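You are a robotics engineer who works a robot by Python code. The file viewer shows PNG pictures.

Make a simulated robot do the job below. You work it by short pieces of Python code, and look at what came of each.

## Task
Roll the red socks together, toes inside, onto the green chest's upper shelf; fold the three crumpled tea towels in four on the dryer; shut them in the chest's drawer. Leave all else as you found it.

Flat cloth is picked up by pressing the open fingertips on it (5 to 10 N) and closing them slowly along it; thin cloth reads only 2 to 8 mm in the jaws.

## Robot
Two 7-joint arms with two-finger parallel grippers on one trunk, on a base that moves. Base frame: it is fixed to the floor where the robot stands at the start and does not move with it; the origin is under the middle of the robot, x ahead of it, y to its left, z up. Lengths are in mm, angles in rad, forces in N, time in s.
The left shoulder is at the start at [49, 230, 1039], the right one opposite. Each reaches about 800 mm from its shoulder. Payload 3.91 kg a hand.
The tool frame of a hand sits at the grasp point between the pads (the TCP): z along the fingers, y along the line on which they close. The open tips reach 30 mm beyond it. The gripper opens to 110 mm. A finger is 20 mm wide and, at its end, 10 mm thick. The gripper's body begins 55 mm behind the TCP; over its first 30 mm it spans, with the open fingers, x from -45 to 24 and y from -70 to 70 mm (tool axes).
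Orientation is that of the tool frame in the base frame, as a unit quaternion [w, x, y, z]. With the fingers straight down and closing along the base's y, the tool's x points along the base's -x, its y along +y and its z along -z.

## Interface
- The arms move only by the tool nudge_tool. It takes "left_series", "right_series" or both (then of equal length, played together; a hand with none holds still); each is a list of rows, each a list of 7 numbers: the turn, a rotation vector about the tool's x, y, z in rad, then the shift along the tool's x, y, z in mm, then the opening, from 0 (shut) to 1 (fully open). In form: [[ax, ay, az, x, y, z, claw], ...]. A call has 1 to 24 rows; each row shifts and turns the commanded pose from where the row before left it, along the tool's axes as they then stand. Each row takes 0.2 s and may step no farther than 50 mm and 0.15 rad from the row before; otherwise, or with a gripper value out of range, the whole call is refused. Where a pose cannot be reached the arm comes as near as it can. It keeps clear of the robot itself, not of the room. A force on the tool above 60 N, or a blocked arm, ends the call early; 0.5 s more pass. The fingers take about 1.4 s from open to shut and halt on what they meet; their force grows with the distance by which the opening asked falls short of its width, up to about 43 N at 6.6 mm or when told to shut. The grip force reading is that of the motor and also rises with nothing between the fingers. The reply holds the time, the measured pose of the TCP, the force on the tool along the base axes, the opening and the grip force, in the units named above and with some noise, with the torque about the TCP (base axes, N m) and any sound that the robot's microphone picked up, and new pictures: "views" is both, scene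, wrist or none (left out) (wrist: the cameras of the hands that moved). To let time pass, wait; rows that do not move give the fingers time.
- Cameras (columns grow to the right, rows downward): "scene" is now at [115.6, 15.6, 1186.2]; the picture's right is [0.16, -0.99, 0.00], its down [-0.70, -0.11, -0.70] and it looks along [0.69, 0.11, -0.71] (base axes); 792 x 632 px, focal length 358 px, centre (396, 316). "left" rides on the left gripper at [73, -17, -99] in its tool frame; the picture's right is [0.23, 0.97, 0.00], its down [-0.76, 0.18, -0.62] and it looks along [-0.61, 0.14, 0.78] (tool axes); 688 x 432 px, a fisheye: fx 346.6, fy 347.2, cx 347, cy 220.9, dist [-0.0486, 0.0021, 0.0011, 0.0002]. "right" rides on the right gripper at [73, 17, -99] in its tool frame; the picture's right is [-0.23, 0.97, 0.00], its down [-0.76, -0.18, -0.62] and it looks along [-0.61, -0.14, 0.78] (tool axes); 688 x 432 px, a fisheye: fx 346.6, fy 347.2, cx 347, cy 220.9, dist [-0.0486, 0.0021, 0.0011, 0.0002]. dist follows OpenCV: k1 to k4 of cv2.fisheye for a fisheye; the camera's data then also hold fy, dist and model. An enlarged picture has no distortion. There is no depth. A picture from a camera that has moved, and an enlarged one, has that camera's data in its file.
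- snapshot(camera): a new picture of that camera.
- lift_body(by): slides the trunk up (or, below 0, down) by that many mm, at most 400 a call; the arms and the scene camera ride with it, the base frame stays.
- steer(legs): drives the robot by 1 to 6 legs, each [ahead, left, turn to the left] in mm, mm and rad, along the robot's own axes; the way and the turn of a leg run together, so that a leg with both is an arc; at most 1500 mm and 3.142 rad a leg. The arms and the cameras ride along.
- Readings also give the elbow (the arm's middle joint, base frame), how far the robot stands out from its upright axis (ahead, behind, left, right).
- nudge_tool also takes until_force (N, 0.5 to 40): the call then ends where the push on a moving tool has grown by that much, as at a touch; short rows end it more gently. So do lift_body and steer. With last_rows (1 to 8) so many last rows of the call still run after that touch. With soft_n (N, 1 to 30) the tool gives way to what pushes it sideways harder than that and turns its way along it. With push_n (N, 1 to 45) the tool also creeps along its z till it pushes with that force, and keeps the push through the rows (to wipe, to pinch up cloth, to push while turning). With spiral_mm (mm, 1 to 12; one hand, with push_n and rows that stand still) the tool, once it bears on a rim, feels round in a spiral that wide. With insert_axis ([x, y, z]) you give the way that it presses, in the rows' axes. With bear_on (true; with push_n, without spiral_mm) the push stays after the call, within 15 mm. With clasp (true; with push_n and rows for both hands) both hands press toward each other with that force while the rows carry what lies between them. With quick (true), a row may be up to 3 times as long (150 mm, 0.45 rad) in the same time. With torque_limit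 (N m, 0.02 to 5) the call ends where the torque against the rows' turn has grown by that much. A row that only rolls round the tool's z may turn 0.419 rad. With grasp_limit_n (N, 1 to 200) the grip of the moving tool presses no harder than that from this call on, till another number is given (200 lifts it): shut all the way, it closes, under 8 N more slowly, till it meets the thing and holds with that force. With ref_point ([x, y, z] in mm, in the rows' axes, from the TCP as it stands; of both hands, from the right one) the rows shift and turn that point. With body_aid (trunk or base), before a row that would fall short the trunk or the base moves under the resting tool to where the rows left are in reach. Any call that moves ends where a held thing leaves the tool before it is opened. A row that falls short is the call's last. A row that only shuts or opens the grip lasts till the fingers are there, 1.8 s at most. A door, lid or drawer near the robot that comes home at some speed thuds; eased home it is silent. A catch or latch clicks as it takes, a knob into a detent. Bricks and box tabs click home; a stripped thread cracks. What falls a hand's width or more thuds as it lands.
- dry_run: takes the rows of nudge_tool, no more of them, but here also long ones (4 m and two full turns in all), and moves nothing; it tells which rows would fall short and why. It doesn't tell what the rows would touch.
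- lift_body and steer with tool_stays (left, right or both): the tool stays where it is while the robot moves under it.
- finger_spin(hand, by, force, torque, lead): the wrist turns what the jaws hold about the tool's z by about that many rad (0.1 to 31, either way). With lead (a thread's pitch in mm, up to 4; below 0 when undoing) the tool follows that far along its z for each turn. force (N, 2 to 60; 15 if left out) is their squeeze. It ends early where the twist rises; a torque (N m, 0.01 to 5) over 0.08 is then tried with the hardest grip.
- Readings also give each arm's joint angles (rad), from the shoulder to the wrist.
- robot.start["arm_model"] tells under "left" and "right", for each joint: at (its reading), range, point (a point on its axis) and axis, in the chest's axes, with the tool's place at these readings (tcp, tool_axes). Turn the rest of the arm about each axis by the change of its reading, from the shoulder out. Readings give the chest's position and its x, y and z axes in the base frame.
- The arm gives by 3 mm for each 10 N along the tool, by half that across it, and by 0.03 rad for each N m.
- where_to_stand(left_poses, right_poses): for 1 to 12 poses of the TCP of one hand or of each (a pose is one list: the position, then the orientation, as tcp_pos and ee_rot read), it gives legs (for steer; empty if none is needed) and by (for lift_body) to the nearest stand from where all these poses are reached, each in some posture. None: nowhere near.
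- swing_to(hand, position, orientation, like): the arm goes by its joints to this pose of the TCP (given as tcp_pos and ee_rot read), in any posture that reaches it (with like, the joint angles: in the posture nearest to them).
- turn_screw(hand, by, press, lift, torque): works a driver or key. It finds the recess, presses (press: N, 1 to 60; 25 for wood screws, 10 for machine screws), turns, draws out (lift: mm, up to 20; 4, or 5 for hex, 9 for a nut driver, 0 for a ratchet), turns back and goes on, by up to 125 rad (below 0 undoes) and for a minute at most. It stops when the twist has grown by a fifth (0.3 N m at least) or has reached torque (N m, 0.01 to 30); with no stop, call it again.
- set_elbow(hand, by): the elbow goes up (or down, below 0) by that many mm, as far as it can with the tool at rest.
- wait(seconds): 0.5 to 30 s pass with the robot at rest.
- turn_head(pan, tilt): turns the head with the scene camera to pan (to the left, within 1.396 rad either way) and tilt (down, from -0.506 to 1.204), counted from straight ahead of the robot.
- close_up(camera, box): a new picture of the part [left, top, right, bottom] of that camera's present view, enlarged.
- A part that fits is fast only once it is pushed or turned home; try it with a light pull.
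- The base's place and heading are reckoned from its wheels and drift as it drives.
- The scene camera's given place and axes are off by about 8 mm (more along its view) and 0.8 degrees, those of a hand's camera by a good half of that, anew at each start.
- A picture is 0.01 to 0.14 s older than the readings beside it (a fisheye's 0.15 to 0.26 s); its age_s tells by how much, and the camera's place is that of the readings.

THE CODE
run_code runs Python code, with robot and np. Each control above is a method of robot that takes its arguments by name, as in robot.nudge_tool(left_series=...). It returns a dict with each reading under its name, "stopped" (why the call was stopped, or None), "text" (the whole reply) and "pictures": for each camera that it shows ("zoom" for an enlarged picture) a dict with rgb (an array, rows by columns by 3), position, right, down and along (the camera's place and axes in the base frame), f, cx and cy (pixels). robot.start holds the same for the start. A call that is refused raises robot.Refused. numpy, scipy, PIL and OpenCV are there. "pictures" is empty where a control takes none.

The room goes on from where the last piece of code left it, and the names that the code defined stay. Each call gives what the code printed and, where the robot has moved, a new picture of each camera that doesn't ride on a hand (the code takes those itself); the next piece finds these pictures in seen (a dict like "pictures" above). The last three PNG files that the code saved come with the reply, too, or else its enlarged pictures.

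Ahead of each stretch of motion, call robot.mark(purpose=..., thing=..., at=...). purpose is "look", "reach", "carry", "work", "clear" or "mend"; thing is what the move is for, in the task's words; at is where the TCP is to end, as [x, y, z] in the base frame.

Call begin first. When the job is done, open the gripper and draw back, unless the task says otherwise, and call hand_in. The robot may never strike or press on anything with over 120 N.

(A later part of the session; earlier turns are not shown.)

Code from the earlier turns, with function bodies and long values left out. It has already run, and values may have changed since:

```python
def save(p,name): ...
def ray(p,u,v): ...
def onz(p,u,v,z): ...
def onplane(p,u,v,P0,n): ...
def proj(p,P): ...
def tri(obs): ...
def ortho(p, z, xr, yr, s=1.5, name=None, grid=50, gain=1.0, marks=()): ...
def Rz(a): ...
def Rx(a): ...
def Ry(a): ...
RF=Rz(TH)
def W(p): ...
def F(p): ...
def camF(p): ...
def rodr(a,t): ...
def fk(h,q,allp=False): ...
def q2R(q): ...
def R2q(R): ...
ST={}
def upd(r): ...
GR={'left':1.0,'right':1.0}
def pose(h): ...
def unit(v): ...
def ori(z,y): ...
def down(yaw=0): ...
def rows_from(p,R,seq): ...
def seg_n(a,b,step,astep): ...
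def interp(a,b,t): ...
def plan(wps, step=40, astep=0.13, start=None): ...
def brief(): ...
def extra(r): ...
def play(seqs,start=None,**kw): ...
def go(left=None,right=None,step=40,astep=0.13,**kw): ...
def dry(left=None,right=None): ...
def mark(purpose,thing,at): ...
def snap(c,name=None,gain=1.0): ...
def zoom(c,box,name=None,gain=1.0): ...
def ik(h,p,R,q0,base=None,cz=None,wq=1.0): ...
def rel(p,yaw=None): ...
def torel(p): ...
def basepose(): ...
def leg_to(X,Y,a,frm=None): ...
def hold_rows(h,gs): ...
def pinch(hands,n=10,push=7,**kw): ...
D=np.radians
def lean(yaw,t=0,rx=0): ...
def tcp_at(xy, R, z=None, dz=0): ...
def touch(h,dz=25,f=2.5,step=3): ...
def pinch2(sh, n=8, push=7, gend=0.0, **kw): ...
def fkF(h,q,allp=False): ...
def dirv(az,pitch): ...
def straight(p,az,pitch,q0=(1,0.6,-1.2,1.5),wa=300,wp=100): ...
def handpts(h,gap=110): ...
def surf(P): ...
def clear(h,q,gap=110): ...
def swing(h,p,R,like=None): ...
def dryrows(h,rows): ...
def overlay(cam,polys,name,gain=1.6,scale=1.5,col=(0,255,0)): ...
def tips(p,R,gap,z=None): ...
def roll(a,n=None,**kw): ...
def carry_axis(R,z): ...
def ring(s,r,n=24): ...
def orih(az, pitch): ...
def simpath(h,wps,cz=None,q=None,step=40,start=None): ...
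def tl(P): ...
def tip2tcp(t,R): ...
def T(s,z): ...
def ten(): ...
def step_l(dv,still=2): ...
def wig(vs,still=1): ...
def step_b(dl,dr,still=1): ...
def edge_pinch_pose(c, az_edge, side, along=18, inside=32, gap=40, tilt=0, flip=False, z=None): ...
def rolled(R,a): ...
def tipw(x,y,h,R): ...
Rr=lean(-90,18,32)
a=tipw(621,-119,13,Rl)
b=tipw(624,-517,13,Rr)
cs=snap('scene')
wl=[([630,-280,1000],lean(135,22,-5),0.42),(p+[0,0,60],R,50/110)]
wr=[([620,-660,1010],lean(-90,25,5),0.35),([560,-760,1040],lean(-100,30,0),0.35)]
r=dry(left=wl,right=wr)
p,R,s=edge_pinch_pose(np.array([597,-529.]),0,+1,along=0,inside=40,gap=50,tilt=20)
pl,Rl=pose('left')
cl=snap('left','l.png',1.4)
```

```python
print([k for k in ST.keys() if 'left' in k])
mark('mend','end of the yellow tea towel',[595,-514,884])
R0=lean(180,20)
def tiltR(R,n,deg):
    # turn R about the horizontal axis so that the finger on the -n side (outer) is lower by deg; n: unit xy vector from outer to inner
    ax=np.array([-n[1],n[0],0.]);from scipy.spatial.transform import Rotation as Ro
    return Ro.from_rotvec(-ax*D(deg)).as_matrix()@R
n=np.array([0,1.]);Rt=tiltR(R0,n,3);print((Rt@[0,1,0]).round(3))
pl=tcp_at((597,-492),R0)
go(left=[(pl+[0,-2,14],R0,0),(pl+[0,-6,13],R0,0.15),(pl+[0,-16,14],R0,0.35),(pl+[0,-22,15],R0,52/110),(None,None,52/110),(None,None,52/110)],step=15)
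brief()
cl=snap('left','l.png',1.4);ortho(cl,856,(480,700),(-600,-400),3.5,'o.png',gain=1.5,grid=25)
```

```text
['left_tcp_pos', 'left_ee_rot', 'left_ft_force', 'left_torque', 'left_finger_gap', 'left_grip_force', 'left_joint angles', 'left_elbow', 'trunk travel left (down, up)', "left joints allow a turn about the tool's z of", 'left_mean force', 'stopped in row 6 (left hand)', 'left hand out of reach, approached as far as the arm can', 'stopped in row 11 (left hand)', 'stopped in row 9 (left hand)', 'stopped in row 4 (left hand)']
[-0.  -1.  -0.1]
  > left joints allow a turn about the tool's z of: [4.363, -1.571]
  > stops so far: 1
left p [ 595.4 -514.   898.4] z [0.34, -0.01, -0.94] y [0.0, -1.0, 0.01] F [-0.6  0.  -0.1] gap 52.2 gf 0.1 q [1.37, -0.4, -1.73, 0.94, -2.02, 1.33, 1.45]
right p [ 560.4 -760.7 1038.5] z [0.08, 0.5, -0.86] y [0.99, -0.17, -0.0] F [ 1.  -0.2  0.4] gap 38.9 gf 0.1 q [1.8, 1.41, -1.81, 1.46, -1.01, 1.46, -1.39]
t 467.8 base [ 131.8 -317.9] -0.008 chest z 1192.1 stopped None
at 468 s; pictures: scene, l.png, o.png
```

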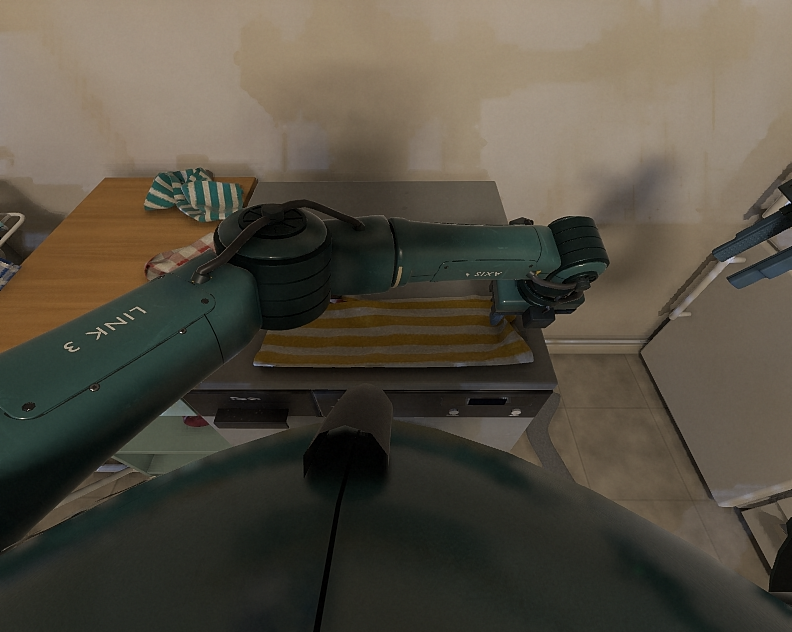

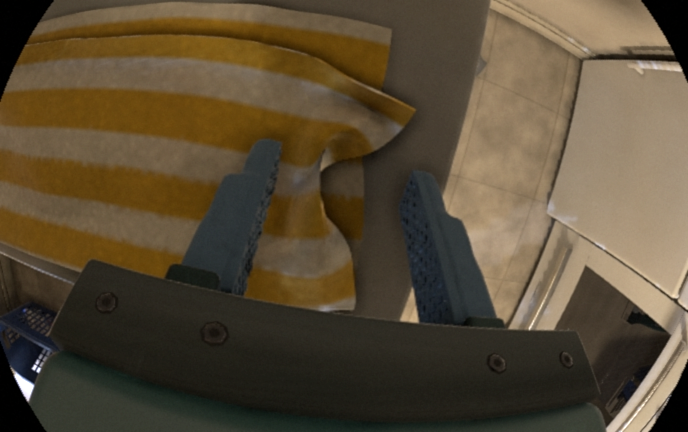

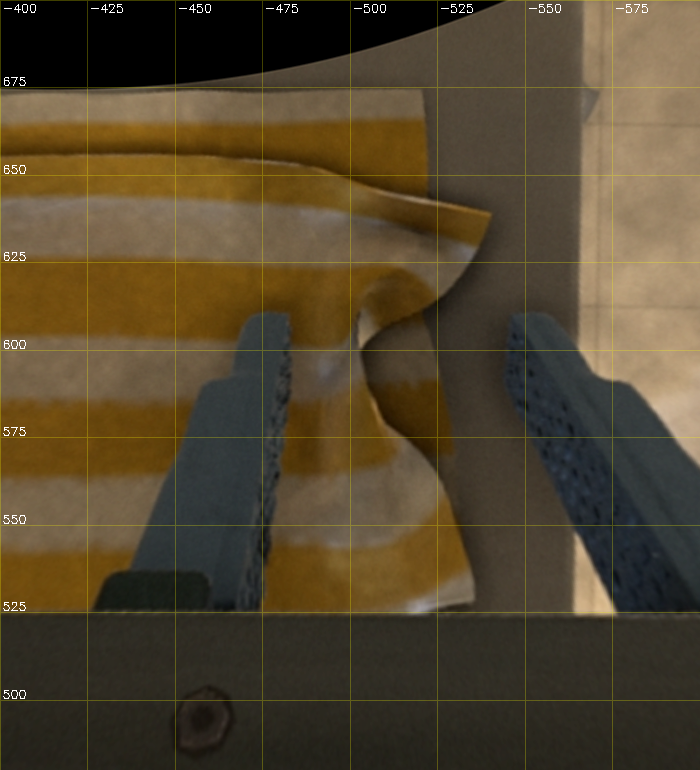

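```python
def mp_pose(q,R0,n,gap,deg):
    # q: point where the inner pad's lowest tip edge is to be
    R=tiltR(R0,n,deg);s=np.sign(R0[:2,1]@n)
    sx=-np.sign(R0[2,0]) if abs(R0[2,0])>0.08 else 0
    return np.asarray(q,float)-R@np.array([9*sx,s*gap/2,30]),R
def tq(h,n):
    t=np.array(F(ST[h+'_torque'])) ;return t
q=np.array([597,-484,855.])
p,R=mp_pose(q,R0,n,52,3.0)
go(left=[(p+[0,0,7],R,52/110)],step=15)
t0=np.array(ST['left_torque']);f0=np.array(ST['left_ft_force'])
r=upd(robot.nudge_tool(left_series=hold_rows('left',[52/110]*7),push_n=6));extra(r)
t1=np.array(ST['left_torque']);f1=np.array(ST['left_ft_force'])
print(t0,t1,RF.T@(t1-t0),RF.T@(f1-f0),pose('left')[0],p)
```

```text
> left joints allow a turn about the tool's z of: [4.363, -1.571]
  > stops so far: 1
  > left hand out of reach, approached as far as the arm can: row 3 (row 3: joint 2 at its end (1 is at the shoulder); short by 0.0 mm and 0.0 rad)
  > left joints allow a turn about the tool's z of: [0.0, 0.0]
  > stops so far: 1
[ 0.  -0.1 -0. ] [-0. -0. -0.] [-0.  0.  0.] [0.1 0.1 0.2] [ 597.8 -510.7  888.3] [ 595.2 -511.6  884.9]
at 469 s; pictures: scene
```

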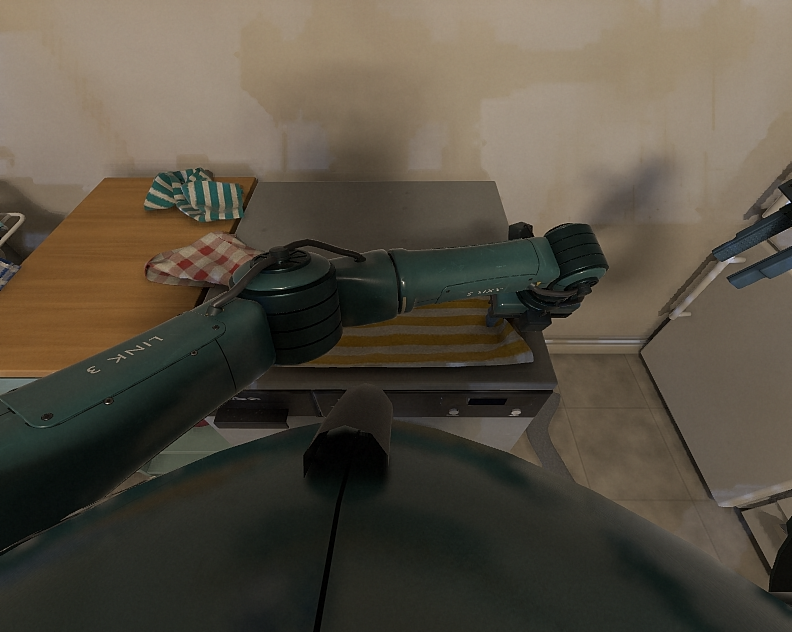

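```python
cs=snap('scene')
for uv in [(641,353),(718,505),(790,490)]: print(onz(cs,*uv,0).round())
print(ST['stands out'] if 'stands out' in ST else [ (k,v) for k,v in ST.items() if k.startswith('stands')])
np.set_printoptions(precision=3,suppress=True);print(t0,t1);print([l for l in r['text'].split('\n') if 'torque' in l])
```

```text
[ 1077. -1401.     0.]
[  478. -1396.     0.]
[  520. -1669.     0.]
[520.0, 300.0, 300.0, 590.0]
[ 0.01 -0.05 -0.01] [-0.01 -0.02 -0.01]
['left_torque: [-0.01, -0.02, -0.01]', 'right_torque: [0.0, 0.11, 0.05]']
at 469 s; pictures: none, as the robot has not moved
```

```python
np.set_printoptions(precision=2,suppress=True)
r=upd(robot.steer(legs=[leg_to(132,-400,-0.008)],tool_stays='left'));extra(r)
go(left=[(p+[0,0,5],R,52/110)],step=15)
t0=np.array(ST['left_torque']);f0=np.array(ST['left_ft_force'])
r=upd(robot.nudge_tool(left_series=hold_rows('left',[52/110]*7),push_n=6));extra(r)
t1=np.array(ST['left_torque']);f1=np.array(ST['left_ft_force'])
print(t0,t1,RF.T@(t1-t0),RF.T@(f1-f0),pose('left')[0],p)
brief()
cl=snap('left','l.png',1.4)
```

```text
> stops so far: 2
  > stopped in leg 1: the robot was blocked (no touch is felt); the commanded pose is now the measured one
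  > left joints allow a turn about the tool's z of: [4.538, -1.92]
  > stops so far: 2
  > left joints allow a turn about the tool's z of: [4.538, -1.92]
  > stops so far: 2
[-0.01 -0.06 -0.01] [-0.07  0.02 -0.05] [-0.08  0.06 -0.04] [-2.08  2.34  6.6 ] [ 597.86 -511.4   882.6 ] [ 595.2  -511.6   884.87]
left p [ 597.86 -511.4   882.6 ] z [0.34, 0.04, -0.94] y [-0.0, -1.0, -0.05] F [-2.61  2.41  6.5 ] gap 51.9 gf 0.1 q [1.22, -0.23, -1.57, 1.13, -2.27, 1.48, 1.4]
right p [ 557.59 -810.64 1039.1 ] z [0.09, 0.5, -0.86] y [0.99, -0.17, 0.0] F [ 0.78 -0.21  0.1 ] gap 38.9 gf 0.0 q [1.8, 1.4, -1.81, 1.46, -1.01, 1.46, -1.39]
t 475.8 base [ 128.2 -363.4] -0.012 chest z 1192.2 stopped None
at 476 s; pictures: scene, l.png
```

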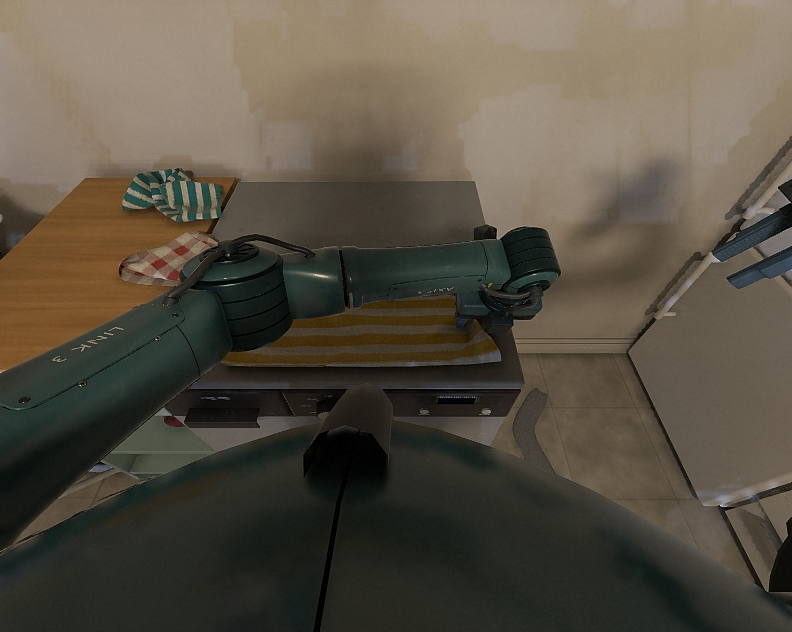

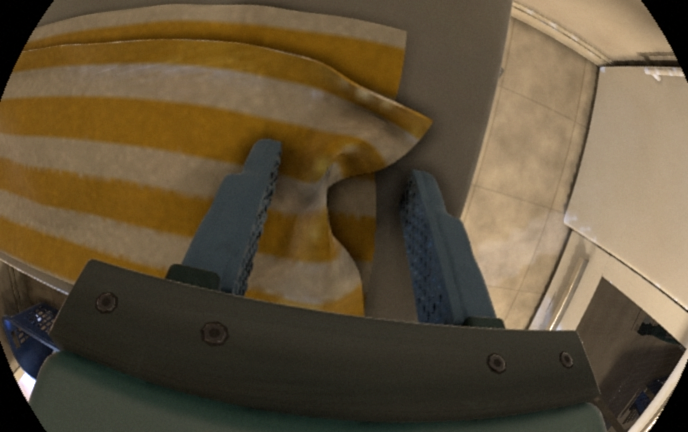

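```python
def pinchT(h,R0,n,gap0,deg0,T=2.5,N=10,push=7,spanmin=20,stay=1.0):
    # closes with the inner pad staying put and the tilt growing so that the outer tip keeps scraping the top
    p,R=pose(h);s=np.sign(R0[:2,1]@n);sx=-np.sign(R0[2,0]) if abs(R0[2,0])>0.08 else 0
    q=p+R@np.array([9*sx,s*gap0/2,30]);seq=[]
    b=deg0-np.degrees(np.arcsin(T/gap0))
    for g in np.linspace(gap0,0,N+1)[1:]:
        deg=b+np.degrees(np.arcsin(T/max(g,spanmin)))
        qq=q-(1-stay)*np.array([n[0],n[1],0])*(gap0-max(g,5))
        seq.append((*mp_pose(qq,R0,n,max(g,5),deg),g/110))
    seq.append((seq[-1][0],seq[-1][1],0.0))
    p0,Rs=mp_pose(q,R0,n,gap0,deg0)
    r=upd(robot.nudge_tool(**{h+'_series':rows_from(p0,Rs,seq)},push_n=push));extra(r);GR[h]=0.0
    print('gap',ST[h+'_finger_gap'],ST[h+'_grip_force']);return r
pinchT('left',R0,n,52,2.8)
pl,Rl=pose('left')
mark('work','yellow tea towel, second fold',[590,-135,895])
go(left=[(pl+[0,8,40],R0,0)],step=20)
brief()
cl=snap('left','l.png',1.4);zs=zoom('scene',[400,250,560,380],'z3.png',1.5)
```

```text
> left joints allow a turn about the tool's z of: [4.538, -1.92]
  > stops so far: 2
gap 4.3 7.7
  > left joints allow a turn about the tool's z of: [4.538, -1.92]
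  > stops so far: 2
left p [ 599.49 -483.11  919.4 ] z [0.34, 0.0, -0.94] y [0.0, -1.0, -0.0] F [-0.29 -0.08 -0.1 ] gap 2.9 gf 42.7 q [1.26, -0.09, -1.51, 1.33, -2.23, 1.54, 1.44]
right p [ 558.11 -811.02 1038.9 ] z [0.09, 0.5, -0.86] y [0.99, -0.17, 0.0] F [ 1.04 -0.03  0.1 ] gap 38.9 gf 0.1 q [1.8, 1.4, -1.81, 1.46, -1.01, 1.46, -1.39]
t 484.2 base [ 128.23 -363.49] -0.012 chest z 1192.1 stopped None
at 484 s; pictures: scene, l.png, z3.png
```

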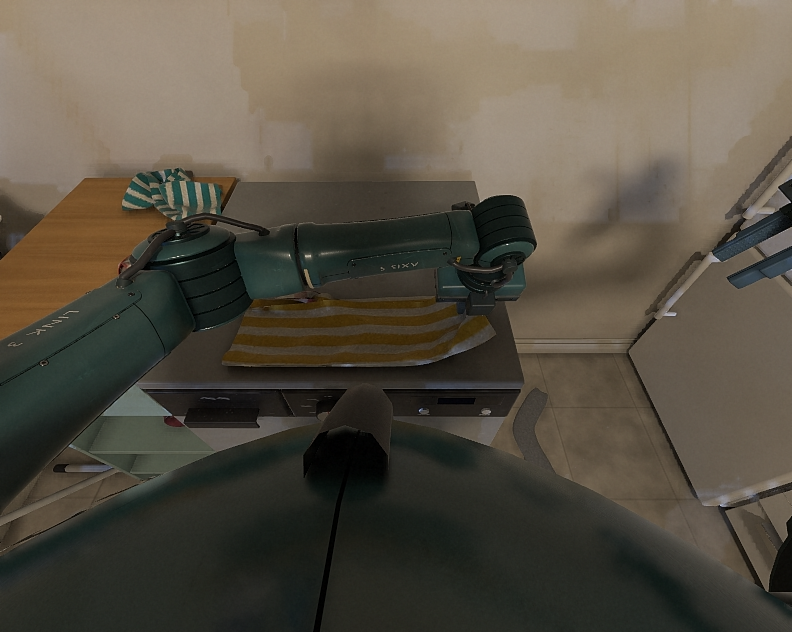

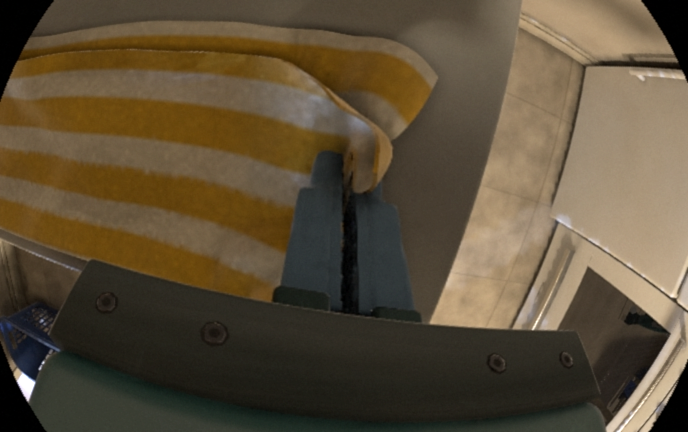

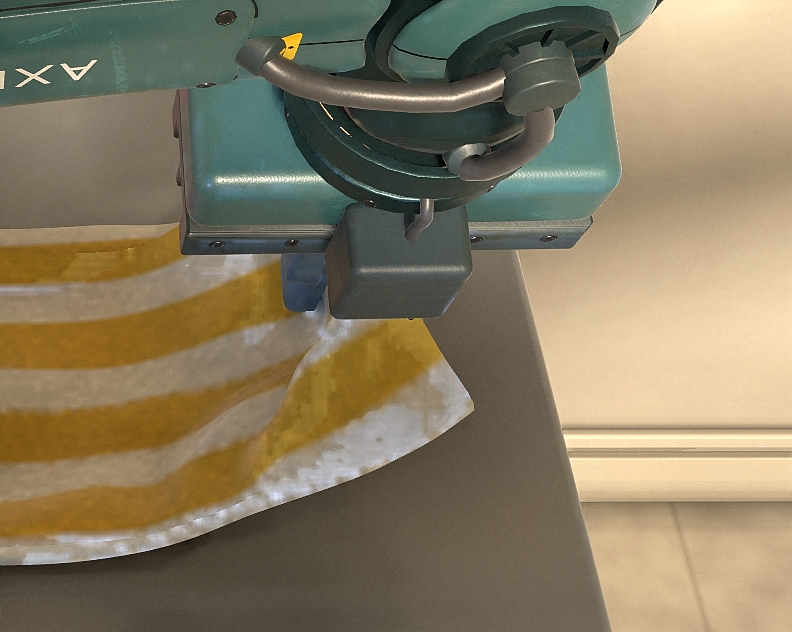

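```python
wl=[]
for y,h,a in [(-462,72,0),(-425,120,-4),(-370,150,-10),(-312,158,-15)]:
    Rl=lean(180,20,a);wl.append((tipw(603,y,h,Rl),Rl,0))
r=dry(left=wl)
if r['text'].startswith('every'): go(left=wl,step=20)
brief()
cl=snap('left','l.png',1.4);zs=zoom('scene',[200,180,520,400],'z3.png',1.5)
```

```text
every row is in reach
  > left joints allow a turn about the tool's z of: [4.363, -2.094]
  > stops so far: 2
left p [ 593.25 -303.5  1037.3 ] z [0.32, -0.26, -0.91] y [-0.09, -0.97, 0.24] F [-0.19 -0.05 -0.2 ] gap 2.9 gf 42.6 q [1.28, 0.6, -1.18, 1.98, -1.96, 1.52, 1.25]
right p [ 558.11 -811.02 1038.8 ] z [0.09, 0.5, -0.86] y [0.99, -0.17, 0.0] F [ 1.05 -0.44  0.  ] gap 38.9 gf 0.1 q [1.8, 1.4, -1.81, 1.46, -1.01, 1.46, -1.39]
t 487.5 base [ 128.23 -363.49] -0.012 chest z 1192.1 stopped None
at 488 s; pictures: scene, l.png, z3.png
```

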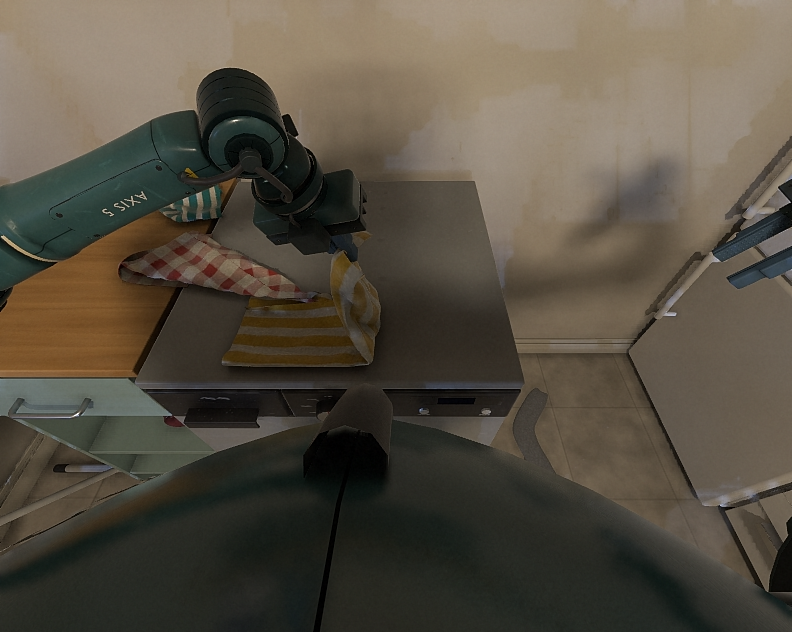

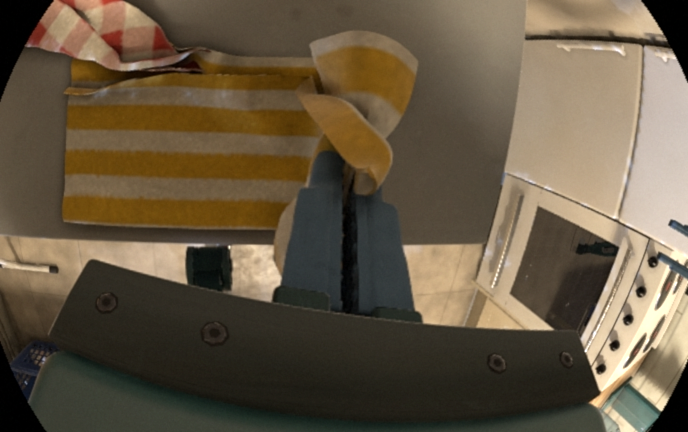

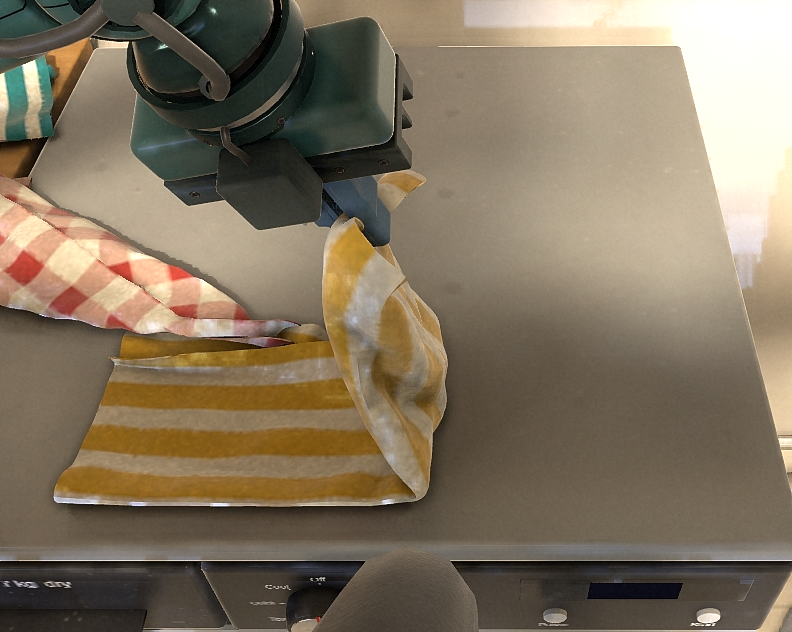

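```python
print(onz(cl,64,220,856),onz(cl,66,92,858),onz(cl,70,60,853))
wl=[]
for y,h,a in [(-250,146,-22),(-195,108,-30),(-160,62,-36),(-142,24,-40)]:
    Rl=lean(180,15,a);wl.append((tipw(601,y,h,Rl),Rl,0))
r=dry(left=wl)
if r['text'].startswith('every'): go(left=wl,step=18)
brief()
cl=snap('left','l.png',1.4);zs=zoom('scene',[170,230,420,400],'z3.png',1.5)
```

```text
[520.49 -90.92 856.  ] [ 638.5 -100.2  858. ] [667.66 -98.53 853.  ]
every row is in reach
  > left joints allow a turn about the tool's z of: [3.142, -2.793]
  > stops so far: 2
left p [ 595.53 -123.57  897.2 ] z [0.2, -0.64, -0.74] y [-0.17, -0.77, 0.62] F [ 0.87  0.23 -0.1 ] gap 2.9 gf 43.2 q [0.71, 1.12, -0.97, 1.73, -1.35, 0.93, 0.21]
right p [ 558.16 -810.8  1038.9 ] z [0.09, 0.5, -0.86] y [0.99, -0.17, 0.0] F [0.92 0.04 0.  ] gap 38.9 gf 0.0 q [1.8, 1.4, -1.81, 1.46, -1.01, 1.46, -1.39]
t 491.4 base [ 128.23 -363.49] -0.012 chest z 1192.1 stopped None
at 491 s; pictures: scene, l.png, z3.png
```

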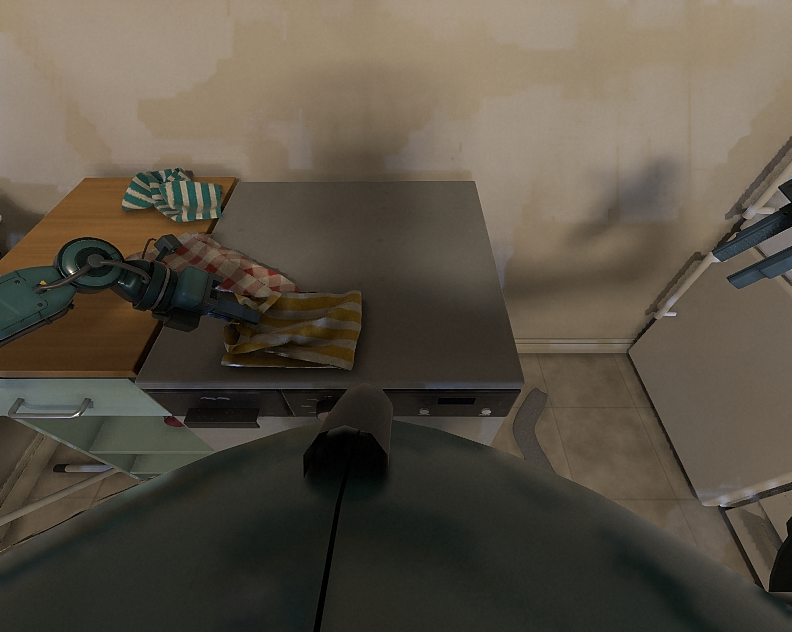

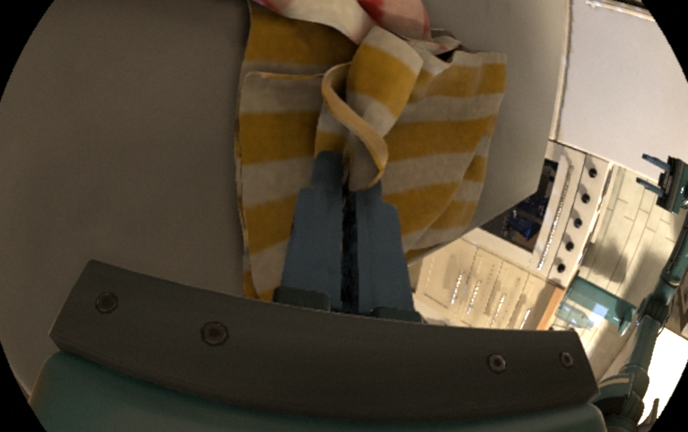

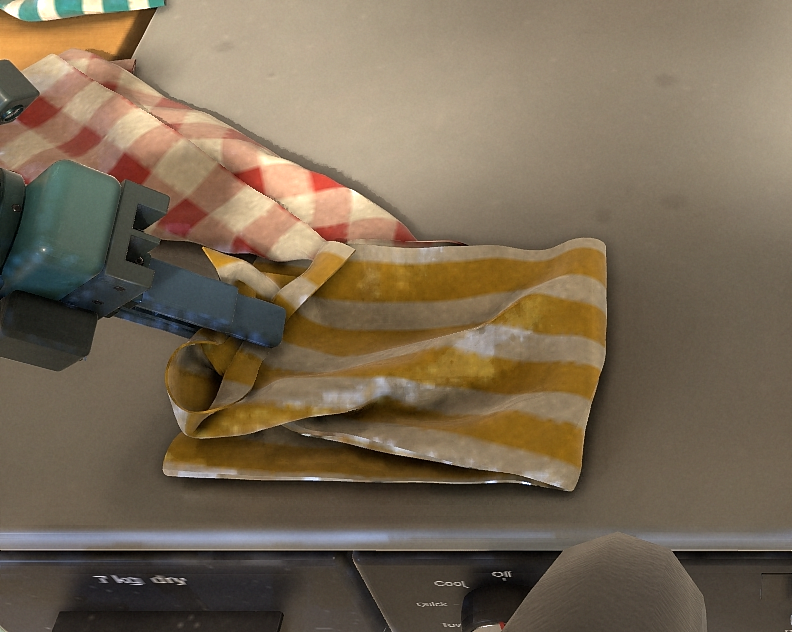

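```python
Rl=lean(180,15,-45);a=tipw(596,-138,22,Rl)
mark('clear','yellow tea towel',a+[0,60,70])
go(left=[(a,Rl,0),(a+[0,0,3],Rl,0.12),(a+[0,5,8],Rl,0.26),(a+[0,22,20],Rl,0.3),(a+[0,45,40],Rl,0.3),(a+[0,75,80],lean(170,15,-35),0.35)],step=12)
brief()
cl=snap('left','l.png',1.4);zs=zoom('scene',[170,230,420,400],'z3.png',1.5)
```

```text
> left joints allow a turn about the tool's z of: [2.967, -2.967]
  > stops so far: 2
left p [589.52 -41.32 974.8 ] z [0.11, -0.6, -0.79] y [-0.29, -0.78, 0.56] F [ 1.21  0.12 -0.3 ] gap 36.8 gf 0.1 q [0.83, 1.25, -0.85, 1.65, -1.2, 1.28, -0.01]
right p [ 558.08 -810.92 1038.9 ] z [0.09, 0.5, -0.86] y [0.99, -0.17, 0.0] F [0.92 0.04 0.1 ] gap 38.9 gf 0.1 q [1.8, 1.4, -1.81, 1.46, -1.01, 1.46, -1.39]
t 494.4 base [ 128.23 -363.49] -0.012 chest z 1192.1 stopped None
at 494 s; pictures: scene, l.png, z3.png
```

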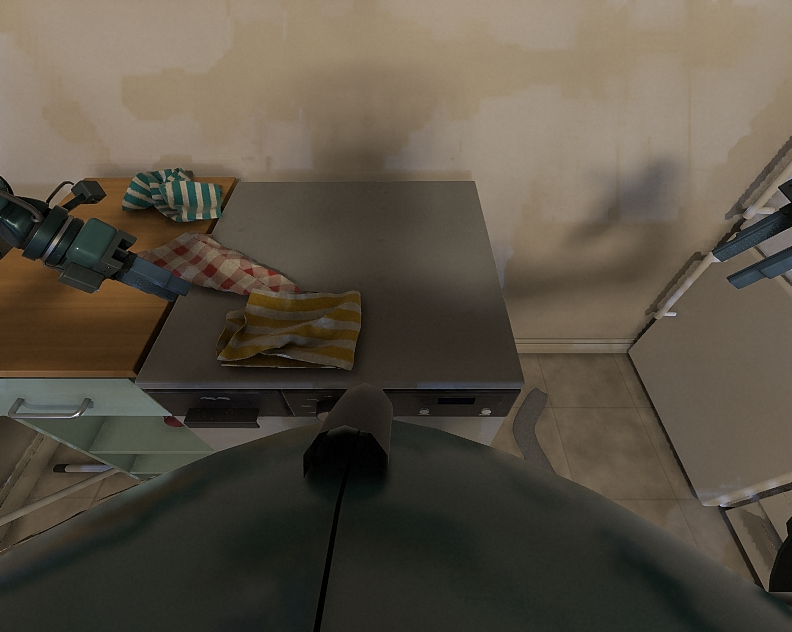

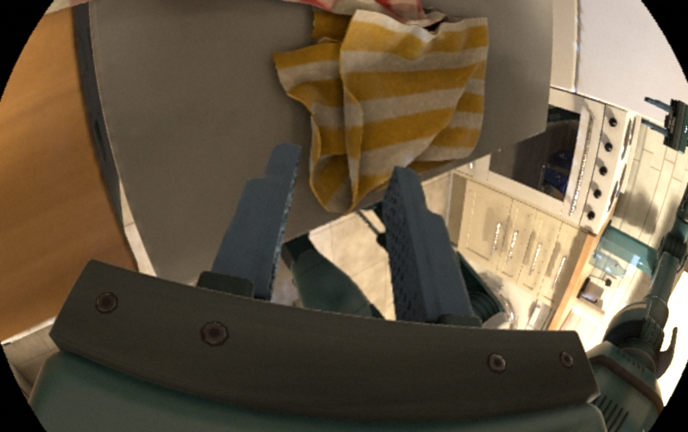

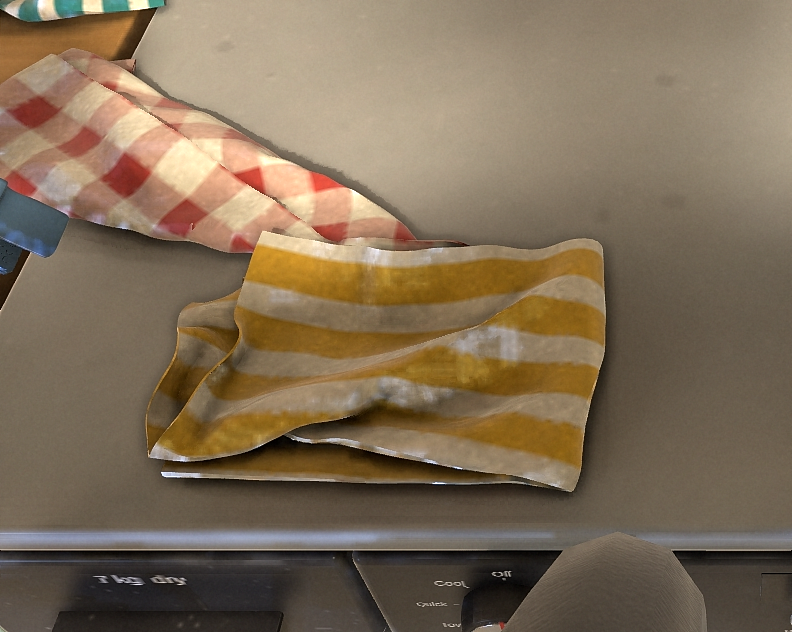

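```python
cs=snap('scene');zs=zoom('scene',[200,270,380,385],'z3.png',1.5)
zl=zoom('left',[260,0,500,220],'z1.png',1.5)
ortho(zs,858,(490,720),(-350,-40),3,'o.png',gain=1.5,grid=25)
```

```text
at 494 s; pictures: z3.png, z1.png, o.png
```

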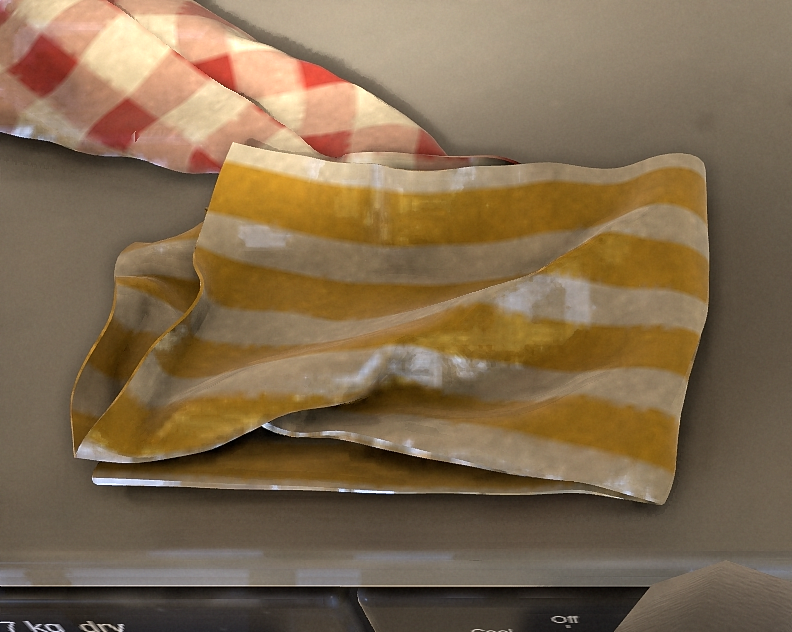

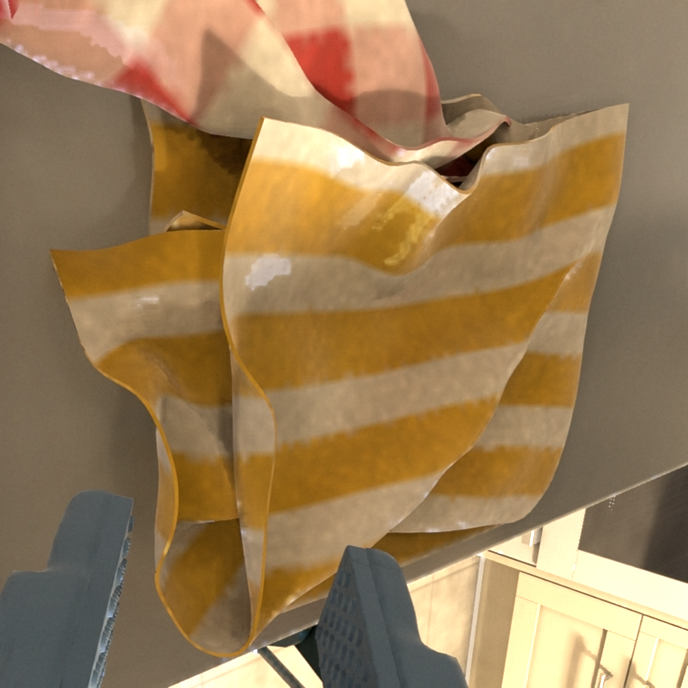

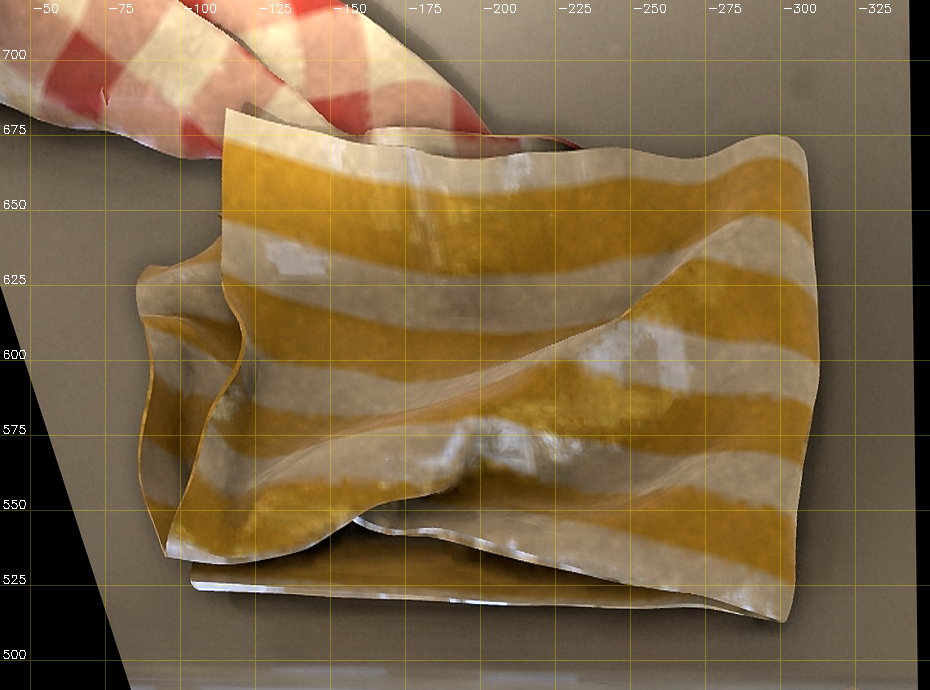

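```python
Rs=lean(180,10)
g=50/110
wl=[(tipw(628,-150,55,Rs),Rs,g),(tipw(628,-192,16,Rs),Rs,g),(tipw(615,-192,8,Rs),Rs,g),(tipw(560,-186,7,Rs),Rs,g),(tipw(540,-182,9,Rs),Rs,g),(tipw(535,-175,45,Rs),Rs,g),(tipw(570,-60,120,Rs),lean(150,15),g)]
r=dry(left=wl)
if r['text'].startswith('every'):
    mark('work','yellow tea towel, smoothed',wl[3][0])
    go(left=wl[:2],step=25);go(left=wl[2:],step=14)
brief()
cs=snap('scene');zs=zoom('scene',[200,270,380,385],'z3.png',1.5)
ortho(zs,858,(480,720),(-350,-40),3,'o.png',gain=1.5,grid=25)
```

```text
every row is in reach
  > left joints allow a turn about the tool's z of: [4.014, -2.618]
  > stops so far: 2
  > left joints allow a turn about the tool's z of: [3.142, -2.793]
  > stops so far: 2
left p [ 564.45  -59.43 1001.5 ] z [0.22, -0.13, -0.97] y [-0.5, -0.87, 0.0] F [-0.17 -0.15  0.  ] gap 49.9 gf 0.0 q [1.08, 1.26, -1.03, 2.04, -1.72, 1.44, 0.22]
right p [ 558.08 -810.92 1038.8 ] z [0.09, 0.5, -0.86] y [0.99, -0.17, 0.0] F [ 1.02 -0.35  0.3 ] gap 38.9 gf 0.1 q [1.8, 1.4, -1.81, 1.46, -1.01, 1.46, -1.39]
t 501.5 base [ 128.23 -363.49] -0.012 chest z 1191.8 stopped None
at 501 s; pictures: scene, z3.png, o.png
```

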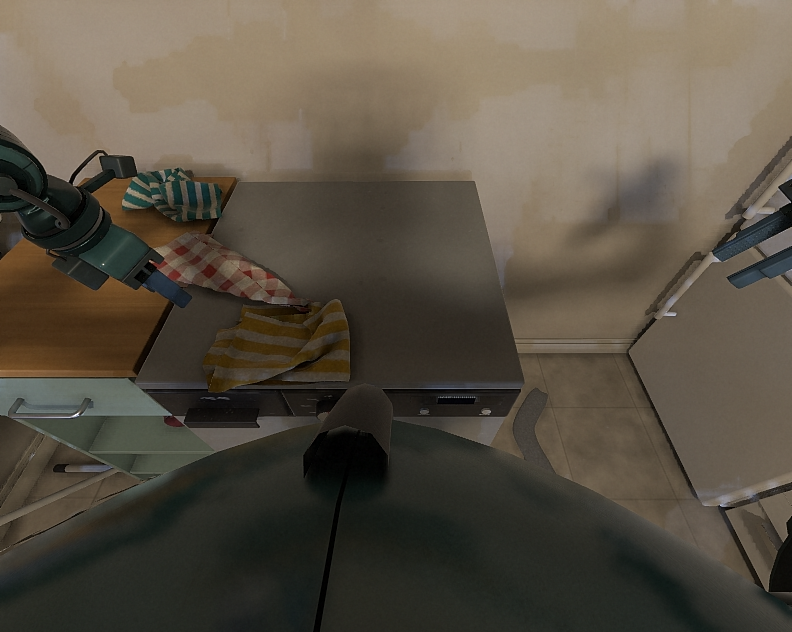

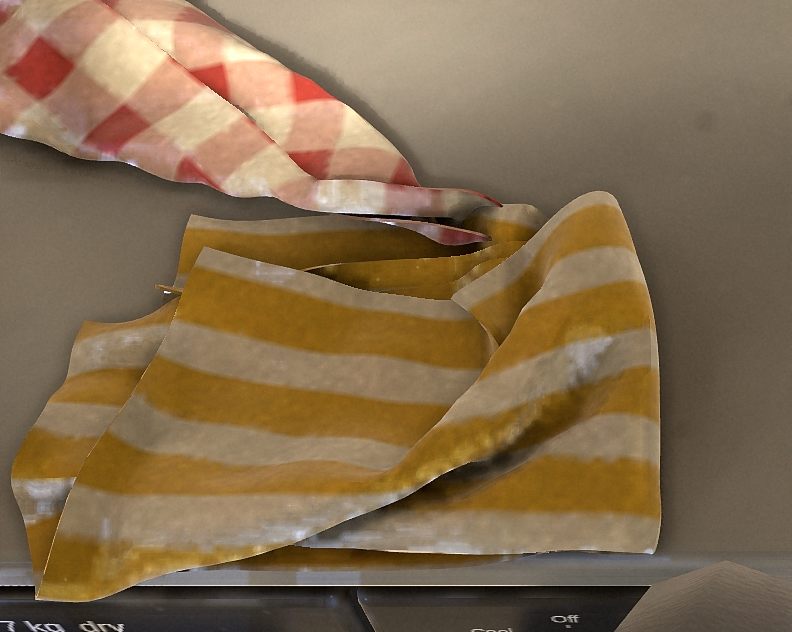

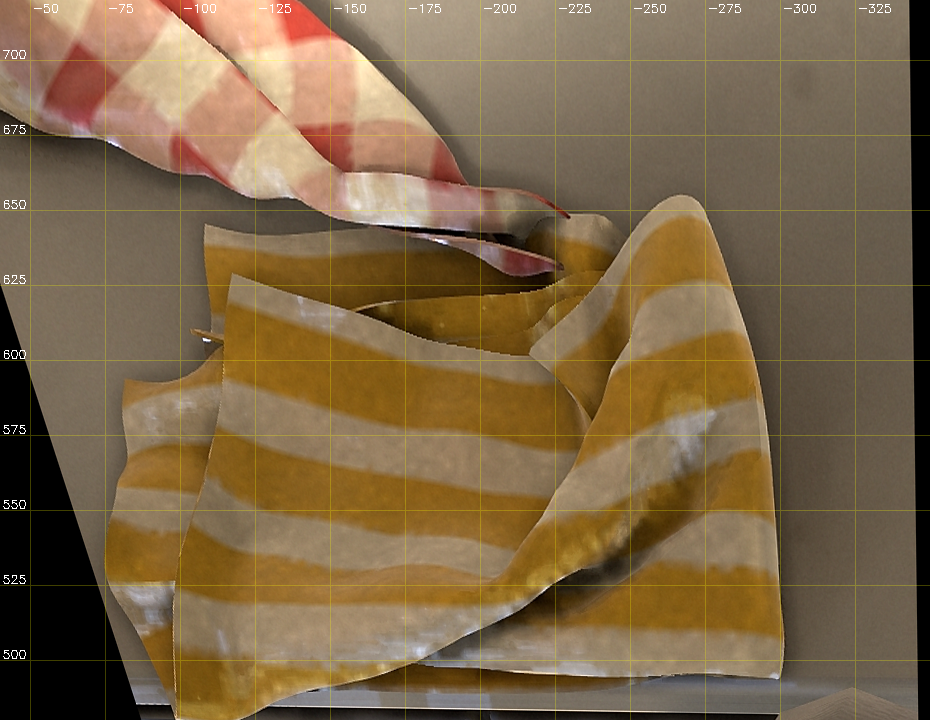

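```python
Rs=lean(180,10)
g=50/110
wl=[(tipw(578,-168,60,Rs),Rs,g),(tipw(578,-176,11,Rs),Rs,g)]
mark('mend','top layer of the yellow tea towel',tipw(616,-160,10,Rs))
go(left=wl,step=28)
print(F(ST['left_ft_force']),pose('left')[0])
go(left=[(tipw(597,-169,10,Rs),Rs,g),(tipw(616,-161,10,Rs),Rs,g)],step=9)
print(F(ST['left_ft_force']),pose('left')[0])
cl=snap('left','l.png',1.4)
cs=snap('scene');zs=zoom('scene',[200,270,380,385],'z3.png',1.5)
```

```text
> left joints allow a turn about the tool's z of: [4.189, -2.443]
  > stops so far: 2
[-0.53  0.06 -0.2 ] [ 572.77 -176.16  892.2 ]
  > left joints allow a turn about the tool's z of: [4.014, -2.618]
  > stops so far: 2
[-0.07 -0.12 -0.2 ] [ 610.86 -160.66  891.8 ]
at 505 s; pictures: scene, l.png, z3.png
```

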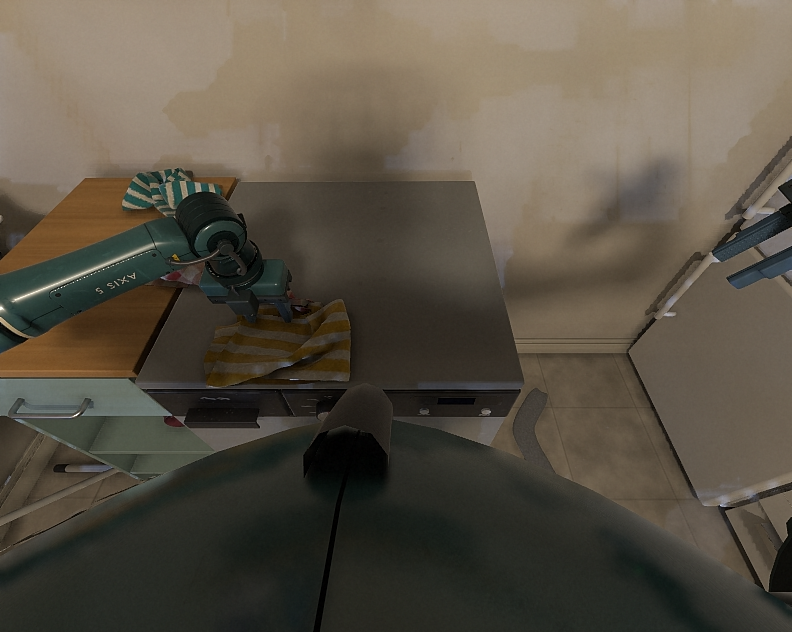

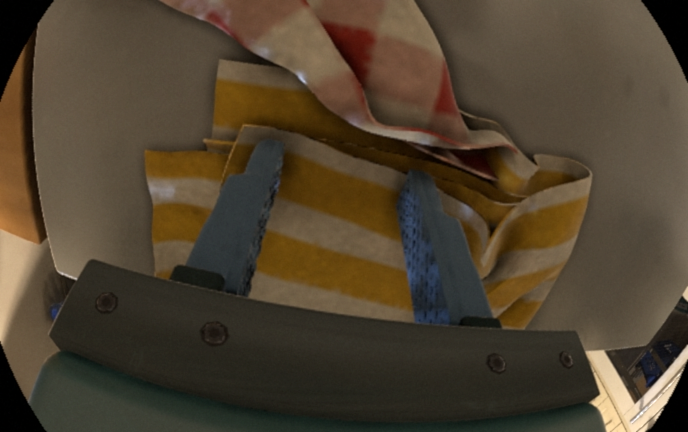

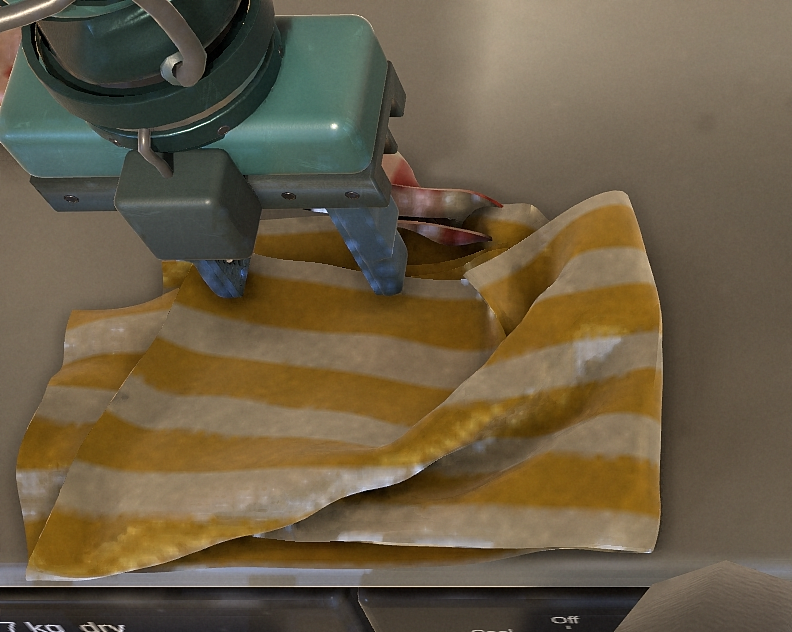

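```python
go(left=[(tipw(612,-161,24,Rs),Rs,g),(tipw(570,-176,22,Rs),Rs,g),(tipw(563,-178,10,Rs),Rs,g)],step=25)
touch('left',dz=9,f=1.5,step=2)
pl,_=pose('left');print(pl)
go(left=[(pl+[22,8,-0.3],Rs,g),(pl+[44,16,-0.3],Rs,g)],step=9)
print(F(ST['left_ft_force']),pose('left')[0])
cl=snap('left','l.png',1.4)
cs=snap('scene');zs=zoom('scene',[200,260,380,385],'z3.png',1.5)
```

```text
> left joints allow a turn about the tool's z of: [4.189, -2.443]
  > stops so far: 2
  > left joints allow a turn about the tool's z of: [4.189, -2.443]
  > stops so far: 2
  > stopped in row 5 (left hand): the force on the tool changed by as much as was asked; the commanded pose now lies on the row's line, as far along as the tool got
STOPPED stopped in row 5 (left hand): the force on the tool changed by as much as was asked; the commanded pose now lies on the row's line, as far along as the tool got
touch left [ 557.58 -178.57  885.  ] [-0.37  0.21  0.9 ]
[ 557.58 -178.57  885.  ]
  > left joints allow a turn about the tool's z of: [4.014, -2.618]
  > stops so far: 2
[-0.65 -0.28  1.7 ] [ 601.01 -161.75  885.  ]
at 509 s; pictures: scene, l.png, z3.png
```

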